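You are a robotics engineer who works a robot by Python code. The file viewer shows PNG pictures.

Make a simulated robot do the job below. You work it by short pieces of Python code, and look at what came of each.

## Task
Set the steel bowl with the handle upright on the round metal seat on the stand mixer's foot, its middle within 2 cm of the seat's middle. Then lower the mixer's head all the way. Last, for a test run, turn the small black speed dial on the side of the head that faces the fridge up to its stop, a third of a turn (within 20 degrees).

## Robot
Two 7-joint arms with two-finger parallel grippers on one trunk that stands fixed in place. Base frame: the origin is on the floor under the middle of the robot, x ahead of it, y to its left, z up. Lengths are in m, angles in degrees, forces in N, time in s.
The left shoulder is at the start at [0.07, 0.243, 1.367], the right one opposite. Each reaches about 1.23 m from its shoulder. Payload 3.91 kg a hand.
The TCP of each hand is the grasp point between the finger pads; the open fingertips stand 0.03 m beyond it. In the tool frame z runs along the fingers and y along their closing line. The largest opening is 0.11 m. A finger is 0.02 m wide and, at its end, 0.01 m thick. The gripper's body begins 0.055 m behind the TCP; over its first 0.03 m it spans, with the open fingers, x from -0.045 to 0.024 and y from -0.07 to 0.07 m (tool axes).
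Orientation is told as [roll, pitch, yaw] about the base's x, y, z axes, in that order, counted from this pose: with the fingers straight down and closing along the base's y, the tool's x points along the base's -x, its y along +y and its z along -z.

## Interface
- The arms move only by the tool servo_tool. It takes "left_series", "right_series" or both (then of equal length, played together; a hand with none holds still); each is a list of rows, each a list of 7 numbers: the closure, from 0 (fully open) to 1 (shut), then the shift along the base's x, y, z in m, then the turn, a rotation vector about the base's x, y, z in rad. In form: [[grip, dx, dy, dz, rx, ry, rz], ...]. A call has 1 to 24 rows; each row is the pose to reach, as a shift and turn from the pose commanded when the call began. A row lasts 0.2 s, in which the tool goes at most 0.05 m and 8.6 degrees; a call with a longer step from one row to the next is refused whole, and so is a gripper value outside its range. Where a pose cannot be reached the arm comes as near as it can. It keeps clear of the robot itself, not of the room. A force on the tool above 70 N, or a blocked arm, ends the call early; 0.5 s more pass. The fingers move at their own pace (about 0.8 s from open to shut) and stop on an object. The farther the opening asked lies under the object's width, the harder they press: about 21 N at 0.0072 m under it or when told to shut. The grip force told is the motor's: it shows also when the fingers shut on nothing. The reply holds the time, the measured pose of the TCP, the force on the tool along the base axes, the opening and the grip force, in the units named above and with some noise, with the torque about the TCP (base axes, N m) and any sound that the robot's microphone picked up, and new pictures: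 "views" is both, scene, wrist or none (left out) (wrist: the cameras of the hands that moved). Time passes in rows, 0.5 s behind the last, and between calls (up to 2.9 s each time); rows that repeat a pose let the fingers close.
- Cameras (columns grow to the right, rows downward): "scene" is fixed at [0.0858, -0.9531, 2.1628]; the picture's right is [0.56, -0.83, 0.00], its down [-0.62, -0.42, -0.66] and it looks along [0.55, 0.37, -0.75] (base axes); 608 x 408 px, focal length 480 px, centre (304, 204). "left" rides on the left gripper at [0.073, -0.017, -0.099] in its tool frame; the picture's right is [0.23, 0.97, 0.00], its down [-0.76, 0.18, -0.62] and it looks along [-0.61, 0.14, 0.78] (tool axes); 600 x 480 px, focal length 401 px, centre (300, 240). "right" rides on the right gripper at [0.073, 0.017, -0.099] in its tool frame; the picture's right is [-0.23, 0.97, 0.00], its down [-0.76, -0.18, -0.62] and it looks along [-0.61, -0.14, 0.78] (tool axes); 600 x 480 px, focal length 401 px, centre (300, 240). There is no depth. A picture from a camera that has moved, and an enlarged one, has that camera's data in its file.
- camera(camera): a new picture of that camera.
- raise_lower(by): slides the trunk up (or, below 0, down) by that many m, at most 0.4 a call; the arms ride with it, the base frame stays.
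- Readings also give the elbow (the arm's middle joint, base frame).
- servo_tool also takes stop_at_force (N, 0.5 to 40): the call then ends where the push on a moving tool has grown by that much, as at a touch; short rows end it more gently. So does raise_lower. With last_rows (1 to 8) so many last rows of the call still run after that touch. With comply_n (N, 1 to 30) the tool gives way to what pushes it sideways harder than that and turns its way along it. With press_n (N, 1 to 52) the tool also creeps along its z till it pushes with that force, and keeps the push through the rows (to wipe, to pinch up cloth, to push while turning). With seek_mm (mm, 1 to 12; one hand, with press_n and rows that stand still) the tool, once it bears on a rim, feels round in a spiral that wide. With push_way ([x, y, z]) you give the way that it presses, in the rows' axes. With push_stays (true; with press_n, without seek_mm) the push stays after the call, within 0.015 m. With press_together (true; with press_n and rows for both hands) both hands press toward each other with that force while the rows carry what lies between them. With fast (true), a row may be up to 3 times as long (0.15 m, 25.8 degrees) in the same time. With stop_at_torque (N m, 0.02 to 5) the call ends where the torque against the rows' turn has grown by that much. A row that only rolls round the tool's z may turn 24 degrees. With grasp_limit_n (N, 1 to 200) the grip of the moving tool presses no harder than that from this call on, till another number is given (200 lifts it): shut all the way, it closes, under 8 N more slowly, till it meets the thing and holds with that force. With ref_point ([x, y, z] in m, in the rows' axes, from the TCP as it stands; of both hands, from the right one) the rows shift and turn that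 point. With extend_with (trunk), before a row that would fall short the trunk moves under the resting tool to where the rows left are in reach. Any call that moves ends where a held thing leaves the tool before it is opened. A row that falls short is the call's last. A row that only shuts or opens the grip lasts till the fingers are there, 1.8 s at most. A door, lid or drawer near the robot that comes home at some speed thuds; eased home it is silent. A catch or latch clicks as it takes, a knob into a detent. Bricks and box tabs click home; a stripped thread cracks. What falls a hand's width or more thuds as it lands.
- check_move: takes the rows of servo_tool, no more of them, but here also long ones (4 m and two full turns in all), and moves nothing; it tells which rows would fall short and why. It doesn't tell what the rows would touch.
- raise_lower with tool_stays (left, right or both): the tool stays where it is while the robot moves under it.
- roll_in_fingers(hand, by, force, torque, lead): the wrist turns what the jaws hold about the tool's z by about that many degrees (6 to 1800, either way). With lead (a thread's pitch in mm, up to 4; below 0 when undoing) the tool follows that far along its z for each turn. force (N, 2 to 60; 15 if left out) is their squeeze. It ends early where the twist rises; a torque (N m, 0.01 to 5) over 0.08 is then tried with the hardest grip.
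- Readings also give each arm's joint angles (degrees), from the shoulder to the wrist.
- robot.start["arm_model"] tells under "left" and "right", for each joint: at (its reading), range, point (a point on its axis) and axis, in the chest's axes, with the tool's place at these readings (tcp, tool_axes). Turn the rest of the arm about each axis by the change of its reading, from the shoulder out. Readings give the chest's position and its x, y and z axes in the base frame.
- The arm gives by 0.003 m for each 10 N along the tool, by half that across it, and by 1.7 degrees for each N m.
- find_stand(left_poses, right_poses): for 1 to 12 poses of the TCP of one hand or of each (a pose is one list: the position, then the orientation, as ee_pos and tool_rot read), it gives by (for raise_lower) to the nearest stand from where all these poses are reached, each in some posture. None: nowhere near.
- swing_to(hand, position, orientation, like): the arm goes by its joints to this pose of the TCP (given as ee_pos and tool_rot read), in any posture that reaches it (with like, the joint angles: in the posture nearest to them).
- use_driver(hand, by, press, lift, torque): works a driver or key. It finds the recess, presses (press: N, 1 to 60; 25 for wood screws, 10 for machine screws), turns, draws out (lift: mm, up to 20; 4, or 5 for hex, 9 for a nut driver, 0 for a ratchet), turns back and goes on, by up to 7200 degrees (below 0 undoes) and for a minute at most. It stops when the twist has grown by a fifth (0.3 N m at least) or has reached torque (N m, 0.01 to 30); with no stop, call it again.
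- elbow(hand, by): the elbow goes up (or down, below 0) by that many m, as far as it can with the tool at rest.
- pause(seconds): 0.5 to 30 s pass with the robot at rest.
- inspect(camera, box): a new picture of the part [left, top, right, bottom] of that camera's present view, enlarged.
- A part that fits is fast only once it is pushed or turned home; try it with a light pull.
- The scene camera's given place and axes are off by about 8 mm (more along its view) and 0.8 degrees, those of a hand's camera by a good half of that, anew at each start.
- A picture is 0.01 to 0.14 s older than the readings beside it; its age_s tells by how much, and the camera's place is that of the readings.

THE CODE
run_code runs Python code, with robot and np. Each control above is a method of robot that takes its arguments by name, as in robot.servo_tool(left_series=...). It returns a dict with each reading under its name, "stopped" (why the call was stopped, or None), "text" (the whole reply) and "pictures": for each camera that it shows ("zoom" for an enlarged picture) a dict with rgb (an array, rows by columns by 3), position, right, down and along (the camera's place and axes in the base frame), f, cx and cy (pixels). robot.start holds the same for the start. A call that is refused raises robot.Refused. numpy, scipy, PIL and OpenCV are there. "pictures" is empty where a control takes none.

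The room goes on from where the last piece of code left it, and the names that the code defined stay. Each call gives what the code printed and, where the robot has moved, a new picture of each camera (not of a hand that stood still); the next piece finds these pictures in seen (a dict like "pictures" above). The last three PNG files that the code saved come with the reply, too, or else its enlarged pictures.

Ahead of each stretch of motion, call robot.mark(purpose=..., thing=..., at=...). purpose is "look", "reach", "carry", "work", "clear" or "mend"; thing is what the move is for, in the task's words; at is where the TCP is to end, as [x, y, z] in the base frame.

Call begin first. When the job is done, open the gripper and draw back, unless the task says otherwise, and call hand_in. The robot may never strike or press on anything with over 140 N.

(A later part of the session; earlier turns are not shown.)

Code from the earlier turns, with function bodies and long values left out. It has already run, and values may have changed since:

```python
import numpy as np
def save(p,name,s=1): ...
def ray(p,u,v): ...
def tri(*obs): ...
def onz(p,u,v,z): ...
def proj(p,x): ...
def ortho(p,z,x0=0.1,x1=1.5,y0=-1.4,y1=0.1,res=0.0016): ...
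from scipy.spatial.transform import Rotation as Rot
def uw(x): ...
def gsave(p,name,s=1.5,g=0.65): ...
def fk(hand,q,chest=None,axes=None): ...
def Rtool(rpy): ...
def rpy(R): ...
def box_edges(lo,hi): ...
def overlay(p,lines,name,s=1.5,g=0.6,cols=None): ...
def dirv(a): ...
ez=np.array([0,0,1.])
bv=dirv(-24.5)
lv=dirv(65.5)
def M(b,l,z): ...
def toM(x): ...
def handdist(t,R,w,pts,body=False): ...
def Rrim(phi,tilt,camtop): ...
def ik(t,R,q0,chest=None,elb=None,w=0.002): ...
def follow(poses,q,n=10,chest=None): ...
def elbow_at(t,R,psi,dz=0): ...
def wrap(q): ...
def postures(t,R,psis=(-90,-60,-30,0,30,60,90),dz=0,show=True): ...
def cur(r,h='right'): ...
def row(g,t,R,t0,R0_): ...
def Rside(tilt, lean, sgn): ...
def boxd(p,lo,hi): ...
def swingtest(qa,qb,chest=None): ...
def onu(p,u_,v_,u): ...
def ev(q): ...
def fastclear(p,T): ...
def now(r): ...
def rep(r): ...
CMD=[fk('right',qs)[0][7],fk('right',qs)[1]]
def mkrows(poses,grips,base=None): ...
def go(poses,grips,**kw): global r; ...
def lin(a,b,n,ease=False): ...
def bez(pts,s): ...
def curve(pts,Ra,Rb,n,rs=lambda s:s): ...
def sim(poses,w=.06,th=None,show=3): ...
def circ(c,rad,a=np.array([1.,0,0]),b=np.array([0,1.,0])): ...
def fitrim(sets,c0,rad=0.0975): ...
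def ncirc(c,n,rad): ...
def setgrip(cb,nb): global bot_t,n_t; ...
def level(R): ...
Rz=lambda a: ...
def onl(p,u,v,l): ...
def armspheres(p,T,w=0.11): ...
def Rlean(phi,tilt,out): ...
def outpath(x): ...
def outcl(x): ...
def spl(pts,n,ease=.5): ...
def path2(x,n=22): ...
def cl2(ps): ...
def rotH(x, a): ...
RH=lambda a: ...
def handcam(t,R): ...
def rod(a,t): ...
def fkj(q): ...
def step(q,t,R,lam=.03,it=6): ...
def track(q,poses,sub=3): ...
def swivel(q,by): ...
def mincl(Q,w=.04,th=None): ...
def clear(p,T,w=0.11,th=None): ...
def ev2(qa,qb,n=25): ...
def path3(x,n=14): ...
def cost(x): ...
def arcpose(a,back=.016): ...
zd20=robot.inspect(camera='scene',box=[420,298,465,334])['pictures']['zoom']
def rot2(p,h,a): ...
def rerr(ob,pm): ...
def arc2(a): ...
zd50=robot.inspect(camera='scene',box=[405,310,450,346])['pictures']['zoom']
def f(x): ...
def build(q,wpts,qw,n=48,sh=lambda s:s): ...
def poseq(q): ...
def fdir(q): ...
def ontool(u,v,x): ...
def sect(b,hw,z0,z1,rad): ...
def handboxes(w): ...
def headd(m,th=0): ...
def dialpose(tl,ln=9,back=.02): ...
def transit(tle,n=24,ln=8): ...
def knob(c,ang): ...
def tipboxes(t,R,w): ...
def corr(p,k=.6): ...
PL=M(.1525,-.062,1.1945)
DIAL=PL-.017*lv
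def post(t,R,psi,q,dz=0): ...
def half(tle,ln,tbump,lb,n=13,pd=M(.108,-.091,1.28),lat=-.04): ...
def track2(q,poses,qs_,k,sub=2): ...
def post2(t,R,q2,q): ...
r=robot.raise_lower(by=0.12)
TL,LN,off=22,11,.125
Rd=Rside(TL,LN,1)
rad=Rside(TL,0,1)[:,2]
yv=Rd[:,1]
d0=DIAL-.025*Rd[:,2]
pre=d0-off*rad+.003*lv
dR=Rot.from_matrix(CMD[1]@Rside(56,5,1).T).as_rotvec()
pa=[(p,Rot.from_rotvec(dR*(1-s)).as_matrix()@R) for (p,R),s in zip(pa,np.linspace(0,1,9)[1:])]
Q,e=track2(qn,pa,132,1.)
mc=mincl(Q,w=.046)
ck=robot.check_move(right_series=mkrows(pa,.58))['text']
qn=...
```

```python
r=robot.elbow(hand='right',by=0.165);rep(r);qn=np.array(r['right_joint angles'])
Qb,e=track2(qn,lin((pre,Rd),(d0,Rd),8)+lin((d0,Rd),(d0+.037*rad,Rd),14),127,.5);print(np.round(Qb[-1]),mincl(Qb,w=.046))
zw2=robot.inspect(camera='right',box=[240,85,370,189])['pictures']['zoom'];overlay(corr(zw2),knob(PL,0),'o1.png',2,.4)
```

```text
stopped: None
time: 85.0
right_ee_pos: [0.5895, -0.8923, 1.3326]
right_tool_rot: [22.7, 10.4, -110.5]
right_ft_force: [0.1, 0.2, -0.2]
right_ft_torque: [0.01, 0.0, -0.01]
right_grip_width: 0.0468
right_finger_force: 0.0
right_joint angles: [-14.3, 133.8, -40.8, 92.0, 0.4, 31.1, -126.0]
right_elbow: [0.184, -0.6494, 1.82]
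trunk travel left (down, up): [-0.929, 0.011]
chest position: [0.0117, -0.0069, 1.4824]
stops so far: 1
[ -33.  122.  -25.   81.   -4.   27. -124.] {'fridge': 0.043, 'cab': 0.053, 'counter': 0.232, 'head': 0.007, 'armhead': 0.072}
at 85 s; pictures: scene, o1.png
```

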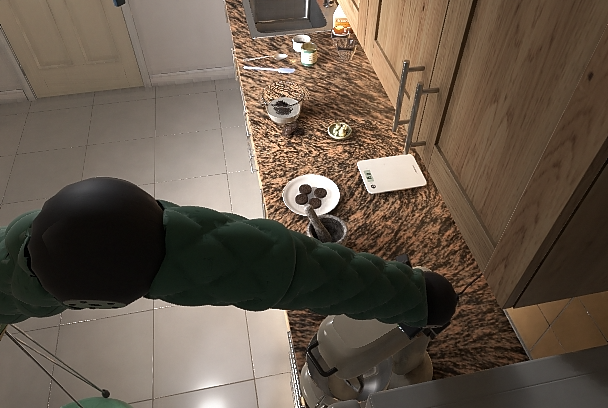

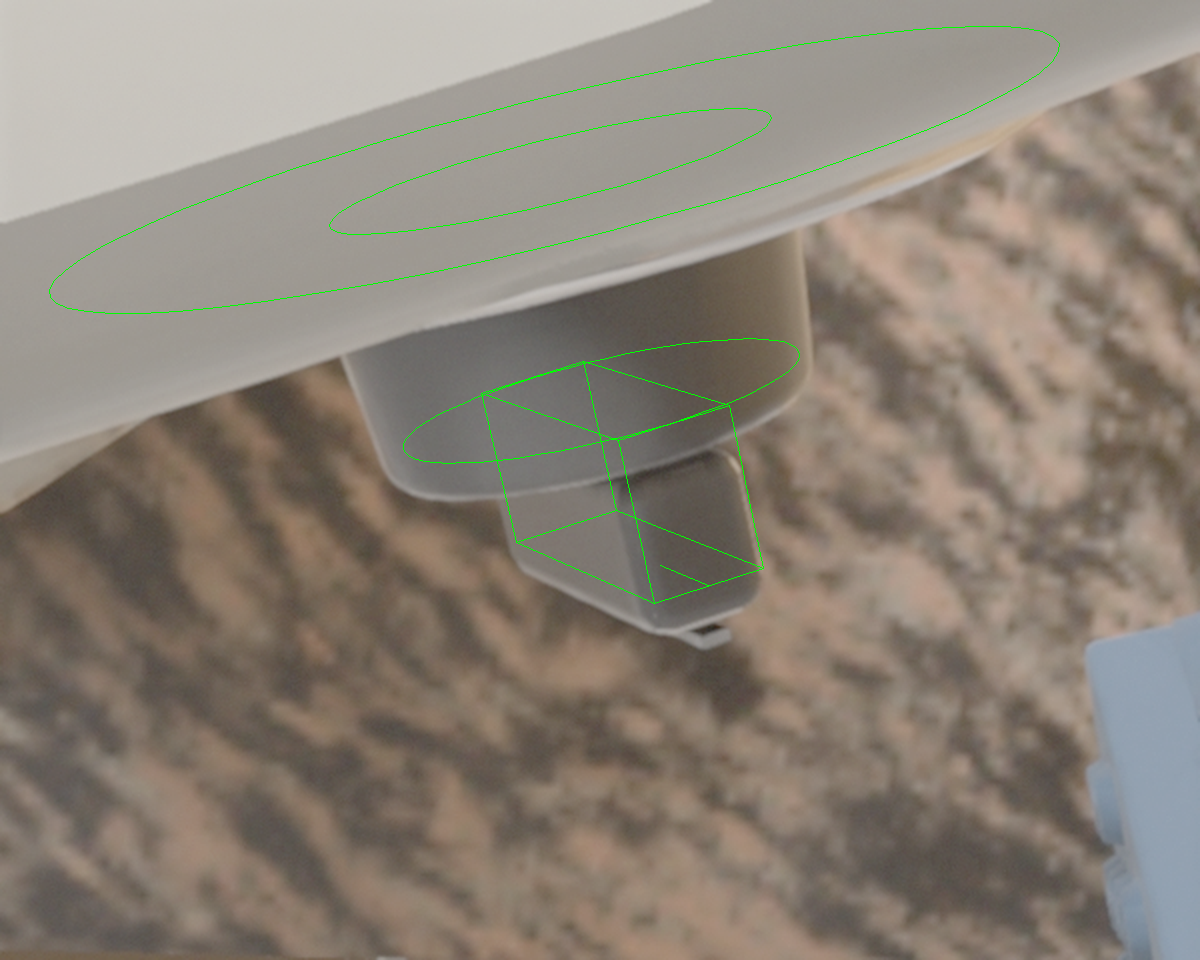

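```python
PL=M(.1523,-.063,1.1945);DIAL=PL-.0155*lv
def knob(c,ang):
    a=np.radians(ang);up=ez*np.cos(a)+bv*np.sin(a);sd=np.cross(lv,up);Bx=np.stack([sd,lv,up],1)
    return [circ(c,.0345,bv,ez),circ(c-.0005*lv,.016,bv,ez),circ(c-.0165*lv,.0148,bv,ez)]+[e@Bx.T+c for e in box_edges([-.004,-.028,-.0144],[.004,-.0175,.0144])]+[np.array([c-.029*lv+.005*up,c-.029*lv+.014*up])]
d0=DIAL-.023*Rd[:,2]-.003*yv
pa=lin(CMD,(d0,Rd),10,True)
robot.mark(purpose='reach',thing='small black speed dial',at=d0.tolist())
go(pa[:6],.58);qn=np.array(r['right_joint angles']);mc=mincl(track2(qn,pa[6:]+lin((d0,Rd),(d0+.038*rad,Rd),10),127,.5)[0],w=.046);print(mc)
if mc['fridge']>.028 and not r['stopped']:
    go(pa[6:],.58,stop_at_force=6)
zw3=robot.inspect(camera='right',box=[190,100,410,276])['pictures']['zoom'];overlay(corr(zw3),knob(PL,0),'o1.png',2,.4)
```

```text
stopped: None
time: 87.4
right_ee_pos: [0.6151, -0.9052, 1.2574]
right_tool_rot: [22.7, 10.4, -110.5]
right_ft_force: [-1.0, 0.1, -0.1]
right_ft_torque: [-0.01, 0.04, 0.01]
right_grip_width: 0.0468
right_finger_force: 0.1
right_joint angles: [-22.5, 128.8, -35.4, 87.8, 1.3, 27.9, -127.7]
right_elbow: [0.2208, -0.6773, 1.7718]
right joints allow a turn about the tool's z of: [330.0, -80.0]
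trunk travel left (down, up): [-0.929, 0.011]
chest position: [0.0125, -0.0081, 1.483]
stops so far: 1
{'fridge': 0.047, 'cab': 0.058, 'counter': 0.228, 'head': 0.007, 'armhead': 0.069}
stopped: None
time: 89.8
right_ee_pos: [0.6296, -0.9139, 1.214]
right_tool_rot: [22.7, 10.4, -110.5]
right_ft_force: [-0.7, 0.0, 0.1]
right_ft_torque: [-0.03, 0.06, 0.0]
right_grip_width: 0.0468
right_finger_force: 0.1
right_joint angles: [-27.8, 125.5, -30.8, 84.6, -0.2, 26.6, -127.1]
right_elbow: [0.2373, -0.6952, 1.7329]
right joints allow a turn about the tool's z of: [340.0, -80.0]
trunk travel left (down, up): [-0.929, 0.011]
chest position: [0.0127, -0.0082, 1.483]
stops so far: 1
at 90 s; pictures: scene, right, o1.png
```

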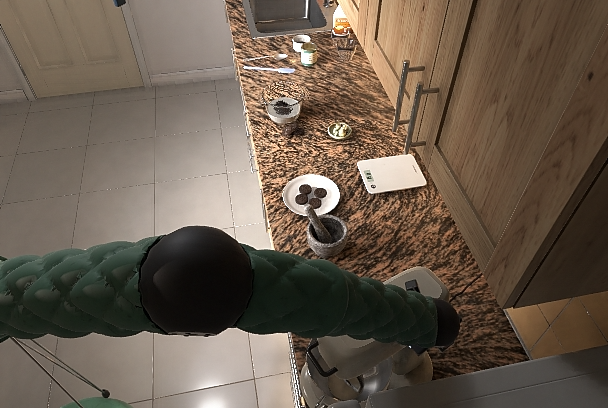

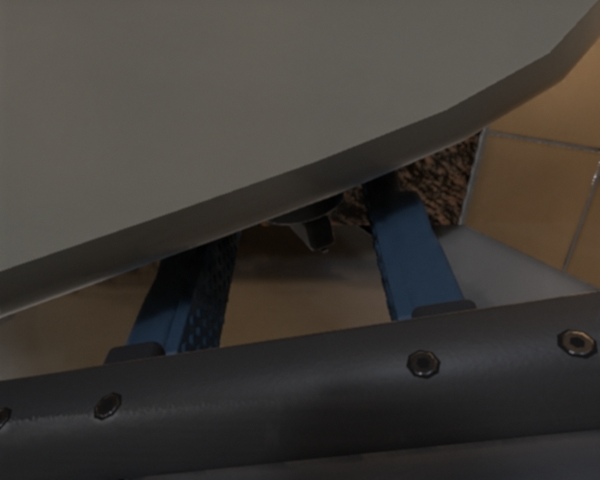

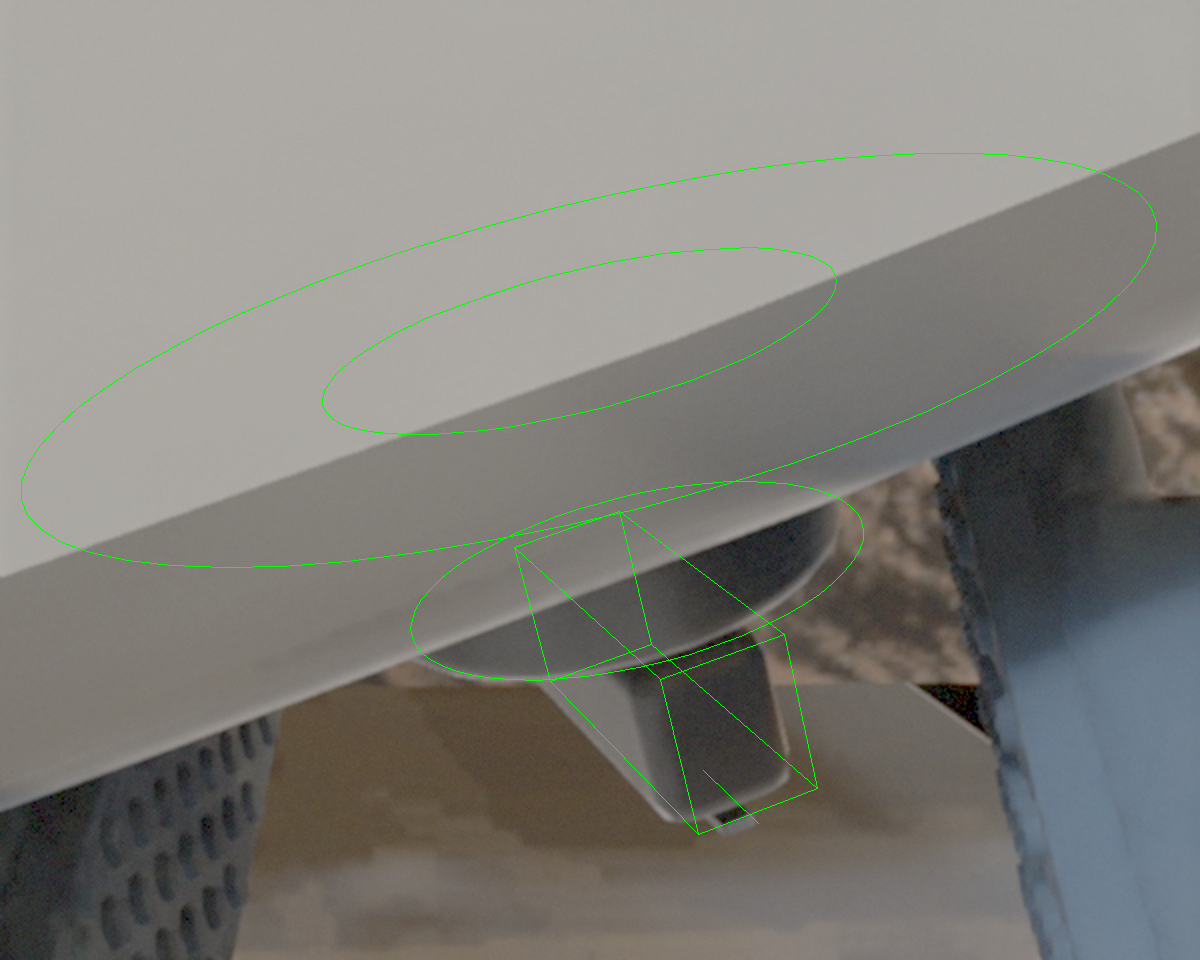

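```python
dE=d0+.038*rad
robot.mark(purpose='work',thing='small black speed dial',at=(dE-.007*yv).tolist())
go([(d0,Rd)]*5+lin((d0,Rd),(dE,Rd),17),.58,press_n=8,push_way=(-yv).tolist())
tE,RE=cur(r);print('moved rad,y,l',(tE-d0)@rad,(tE-d0)@yv,(tE-d0)@lv,'force',np.array(r['right_ft_force'])@np.stack([rad,yv,lv],1))
print(clear(*fkj(np.array(r['right_joint angles']))[:2],w=.046))
zw4=robot.inspect(camera='right',box=[190,165,410,341])['pictures']['zoom'];overlay(corr(zw4),knob(PL-.0017*yv,120),'o1.png',2,.4)
```

```text
stopped: None
time: 94.7
right_ee_pos: [0.6366, -0.915, 1.1783]
right_tool_rot: [22.5, 10.4, -110.5]
right_ft_force: [4.0, -3.9, 6.8]
right_ft_torque: [0.09, -0.09, -0.05]
right_grip_width: 0.0475
right_finger_force: 3.9
right_joint angles: [-32.0, 122.9, -27.1, 82.4, -1.7, 25.7, -126.7]
right_elbow: [0.2449, -0.7068, 1.7026]
right joints allow a turn about the tool's z of: [340.0, -80.0]
trunk travel left (down, up): [-0.929, 0.011]
chest position: [0.01, -0.0069, 1.4832]
heard: click, click
stops so far: 1
moved rad,y,l 0.03622786716421915 -0.006459338632174475 0.0017216881437628448 force [-4.3355  7.4217 -1.8901]
{'fridge': 0.041, 'cab': 0.086, 'counter': 0.23, 'head': 0.006, 'armhead': 0.07}
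at 96 s; pictures: scene, right, o1.png
```

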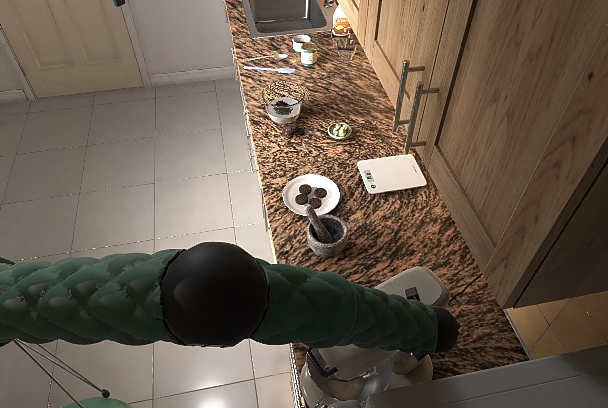

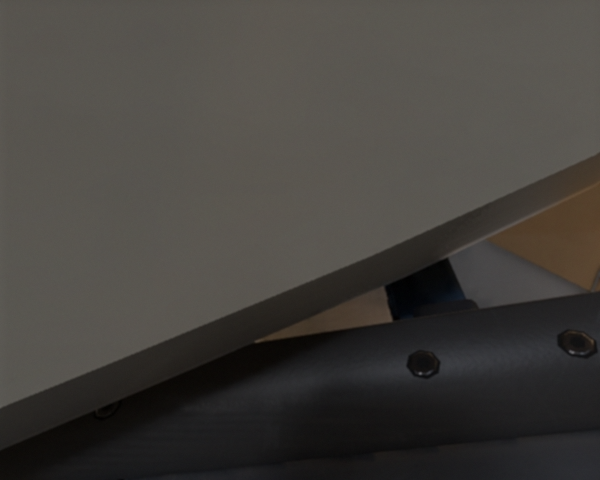

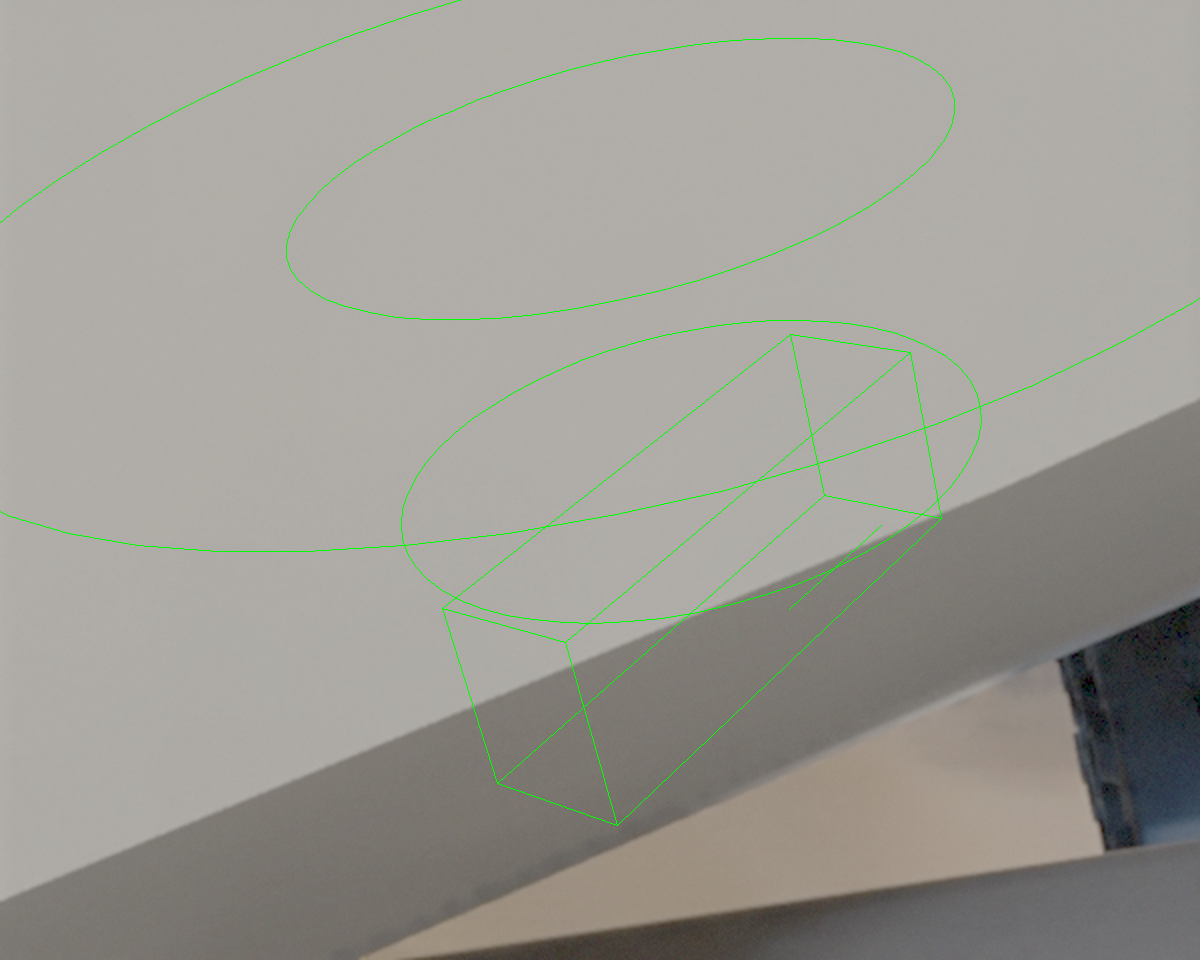

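```python
for nm,p,uv,c in (('0',zd50,(652,261),(597,380)),('1',zd50,(806,210),(597,380)),('0@20',zd20,(748,199),(583,378)),('1@20',zd20,(789,260),(583,378))):
    a=toM(onl(p,uv[0]/2,uv[1]/2,-.0622))-toM(onl(p,c[0]/2,c[1]/2,-.062));print(nm,a,np.degrees(np.arctan2(a[0],a[2])))
a=robot.inspect(camera='scene',box=[295,320,400,408])['pictures']['zoom'];gsave(a,'o1.png',1.5,.5)
```

```text
0 [ 0.0008 -0.0002  0.0233] 1.97362315469473
1 [ 0.0235 -0.0002  0.0111] 64.61138204764022
0@20 [ 0.0148 -0.0002  0.0208] 35.56565600596068
1@20 [ 0.0272 -0.0002 -0.0024] 95.01112774706117
at 98 s; pictures: o1.png
```

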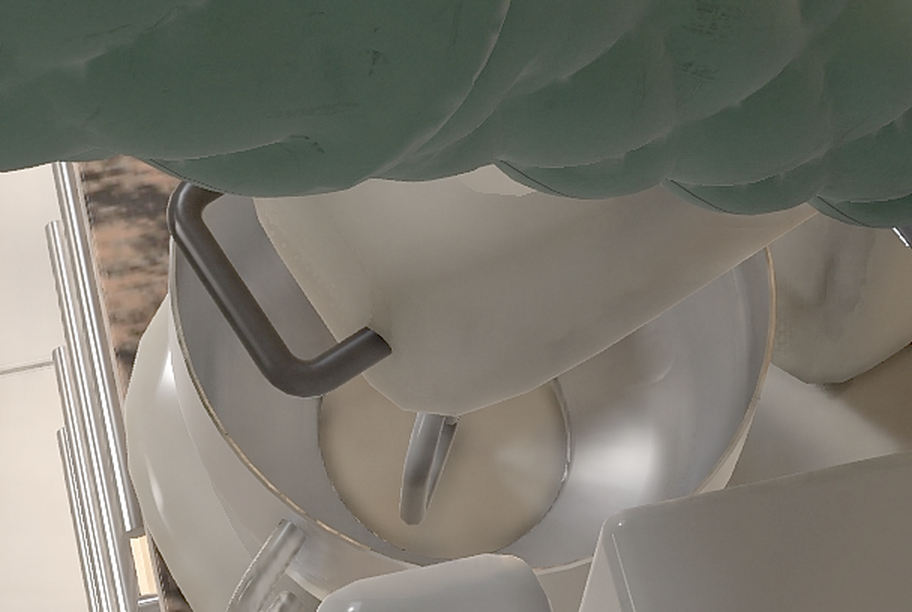

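```python
CMD[:]=(dE-.0075*yv,Rd);s0=CMD[0]
end=s0+.007*yv-.11*rad-.002*lv
robot.mark(purpose='clear',thing='small black speed dial',at=end.tolist())
pa=[(s0+.003*yv,Rd),(s0+.006*yv,Rd),(s0+.007*yv-.001*rad,Rd)];pa+=lin(pa[-1],(end,Rd),7,True)
print(mincl(track2(np.array(r['right_joint angles']),pa,127,.5)[0],w=.046))
go(pa,.58)
zw5=robot.inspect(camera='right',box=[225,105,385,233])['pictures']['zoom'];overlay(corr(zw5),knob(PL-.001*yv,120),'o1.png',2,.4)
```

```text
{'fridge': 0.043, 'cab': 0.056, 'counter': 0.226, 'head': 0.007, 'armhead': 0.067}
stopped: None
time: 101.1
right_ee_pos: [0.6008, -0.9016, 1.2811]
right_tool_rot: [22.4, 10.5, -110.4]
right_ft_force: [0.2, 0.7, -0.6]
right_ft_torque: [0.04, -0.02, 0.03]
right_grip_width: 0.0461
right_finger_force: 0.1
right_joint angles: [-18.5, 129.6, -37.4, 89.5, -2.0, 29.0, -125.2]
right_elbow: [0.201, -0.6724, 1.7863]
right joints allow a turn about the tool's z of: [330.0, -80.0]
trunk travel left (down, up): [-0.929, 0.011]
chest position: [0.0096, -0.0071, 1.4827]
stops so far: 1
at 102 s; pictures: scene, right, o1.png
```

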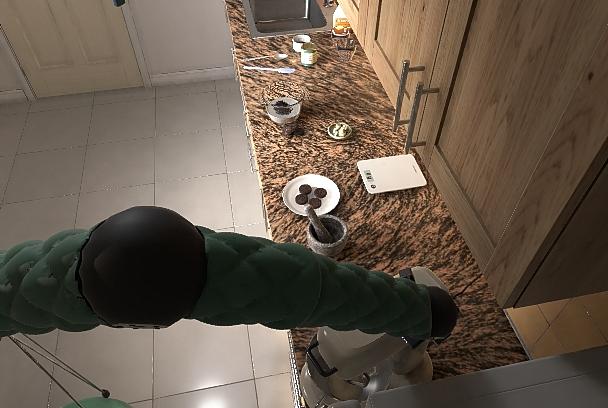

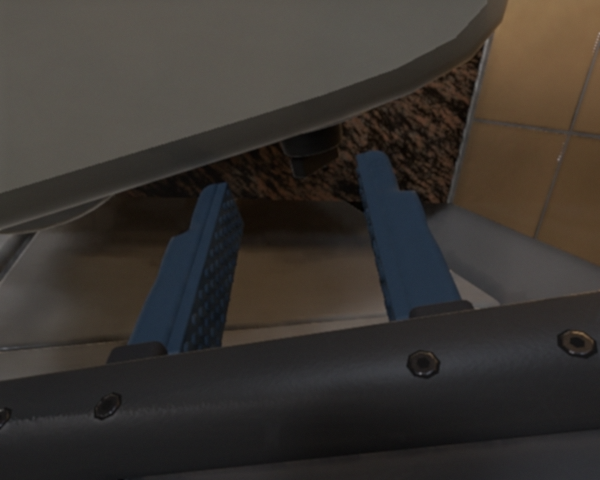

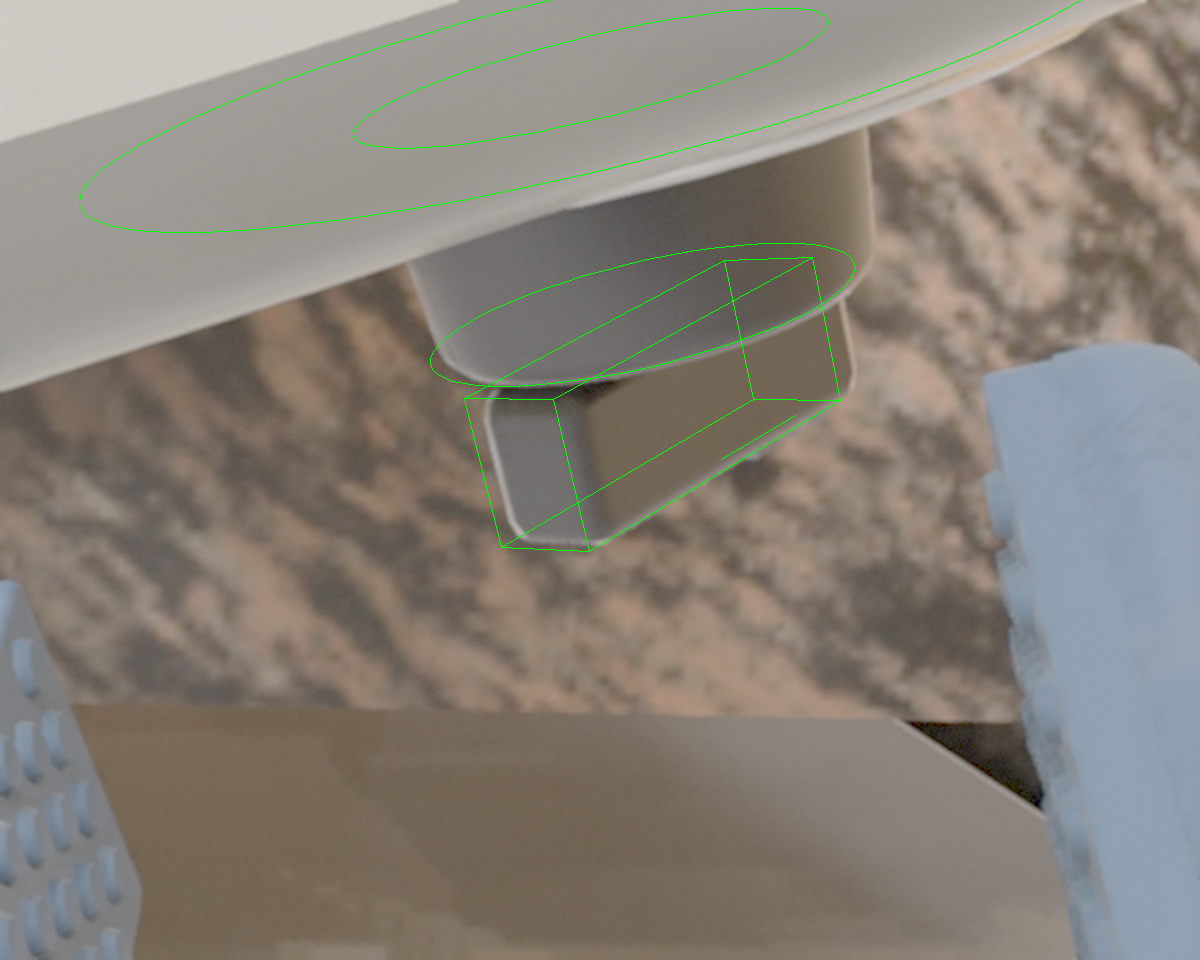

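```python
s0=CMD[0];fin=M(-.01,.10,1.44)
pp,ee,L=spl([s0,s0-.15*rad,fin],12);pa=[(p,Rd) for p in pp];qn=np.array(r['right_joint angles'])
mcs=[mincl(track2(qn,pa,*m_)[0],w=.06) for m_ in ((127,.5),(120,1.))];print(mcs)
gr=np.clip(np.linspace(.75,-.1,12),0,.58);ck=robot.check_move(right_series=mkrows(pa,gr))['text'];print(ck)
if min(min(m_['fridge'],m_['cab']) for m_ in mcs)>.03 and 'short' not in ck:
    robot.mark(purpose='clear',thing='small black speed dial',at=fin.tolist())
    go(pa,gr)
a=robot.inspect(camera='scene',box=[280,265,490,408])['pictures']['zoom'];overlay(a,[circ(M(0,0,1.102),.0995),circ(M(0,0,.951),.046)],'o1.png',1.5)
b=robot.inspect(camera='scene',box=[405,310,450,346])['pictures']['zoom'];overlay(b,knob(M(.155,-.0605,1.196),120)[3:],'o2.png',1.5,.45)
```

```text
[{'fridge': 0.051, 'cab': 0.059, 'counter': 0.341, 'head': 0.013, 'armhead': 0.173}, {'fridge': 0.051, 'cab': 0.059, 'counter': 0.341, 'head': 0.013, 'armhead': 0.173}]
every row is in reach
stopped: None
time: 107.1
right_ee_pos: [0.5667, -0.6823, 1.4387]
right_tool_rot: [22.4, 10.2, -110.6]
right_ft_force: [-0.7, 0.6, -0.5]
right_ft_torque: [0.01, -0.01, -0.01]
right_grip_width: 0.1097
right_finger_force: 0.0
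right_joint angles: [3.3, 143.0, -34.4, 116.5, -31.4, 27.9, -85.7]
right_elbow: [0.0774, -0.5829, 1.9035]
right joints allow a turn about the tool's z of: [270.0, -110.0]
trunk travel left (down, up): [-0.929, 0.011]
chest position: [0.0099, -0.0049, 1.4837]
stops so far: 1
at 109 s; pictures: scene, right, o1.png, o2.png
```

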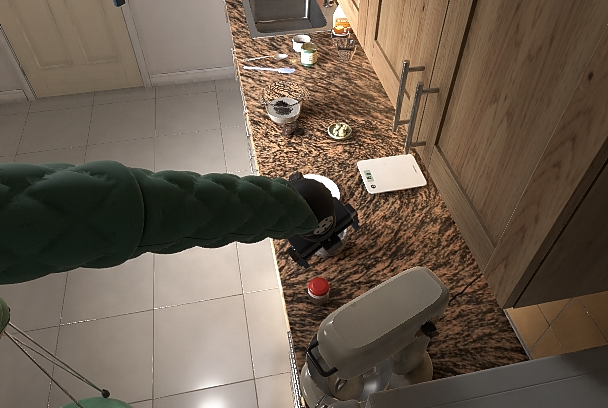

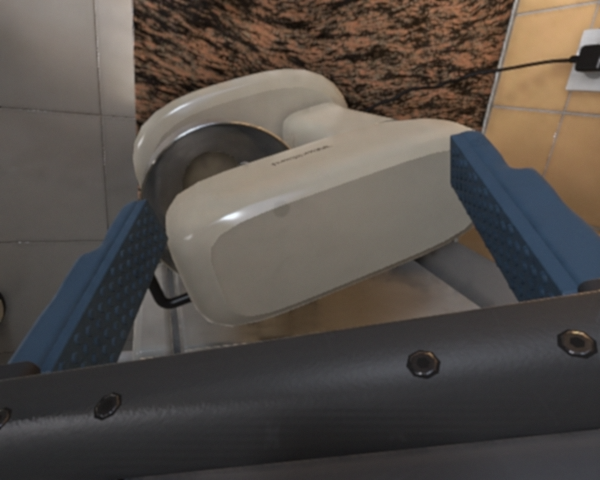

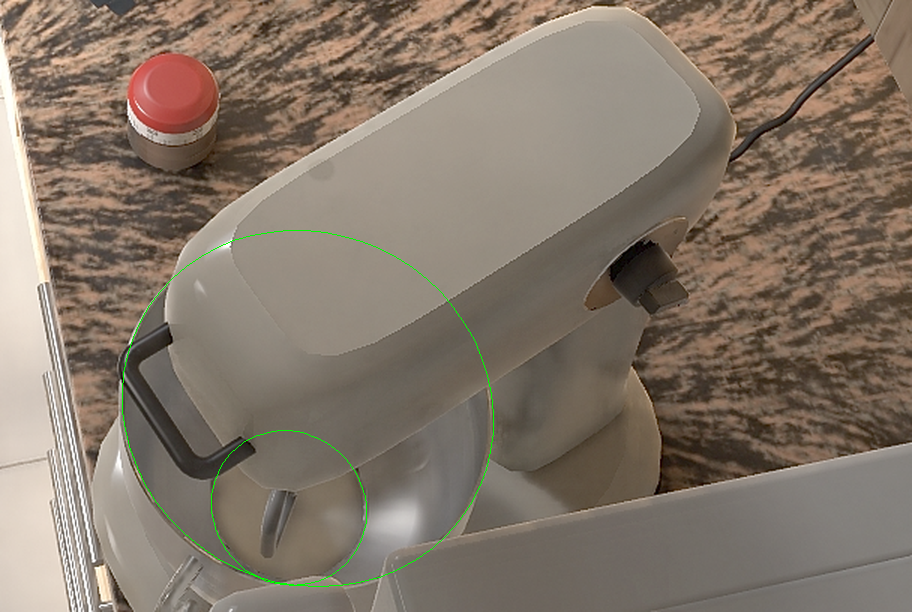

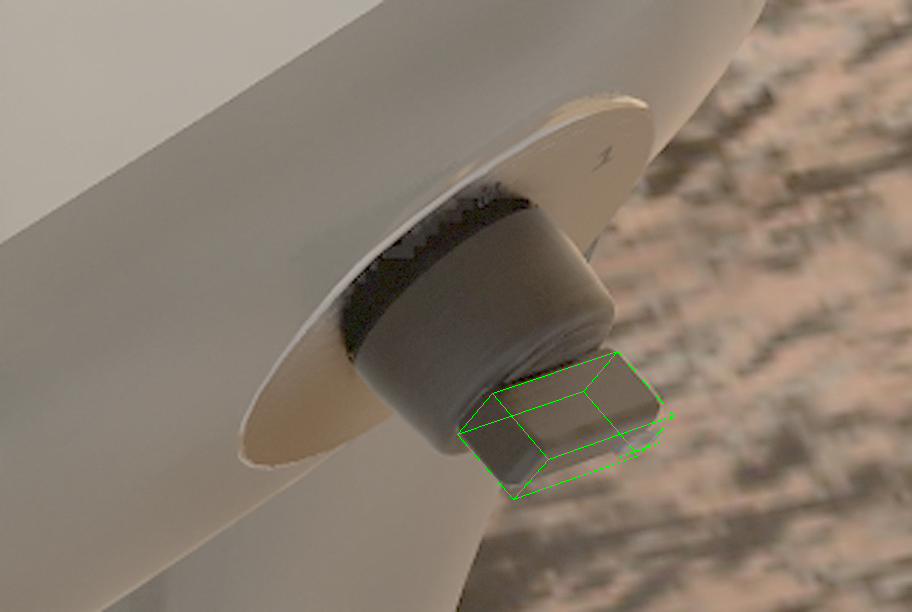

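Request:
hand_in()

```text
Handed in.
```

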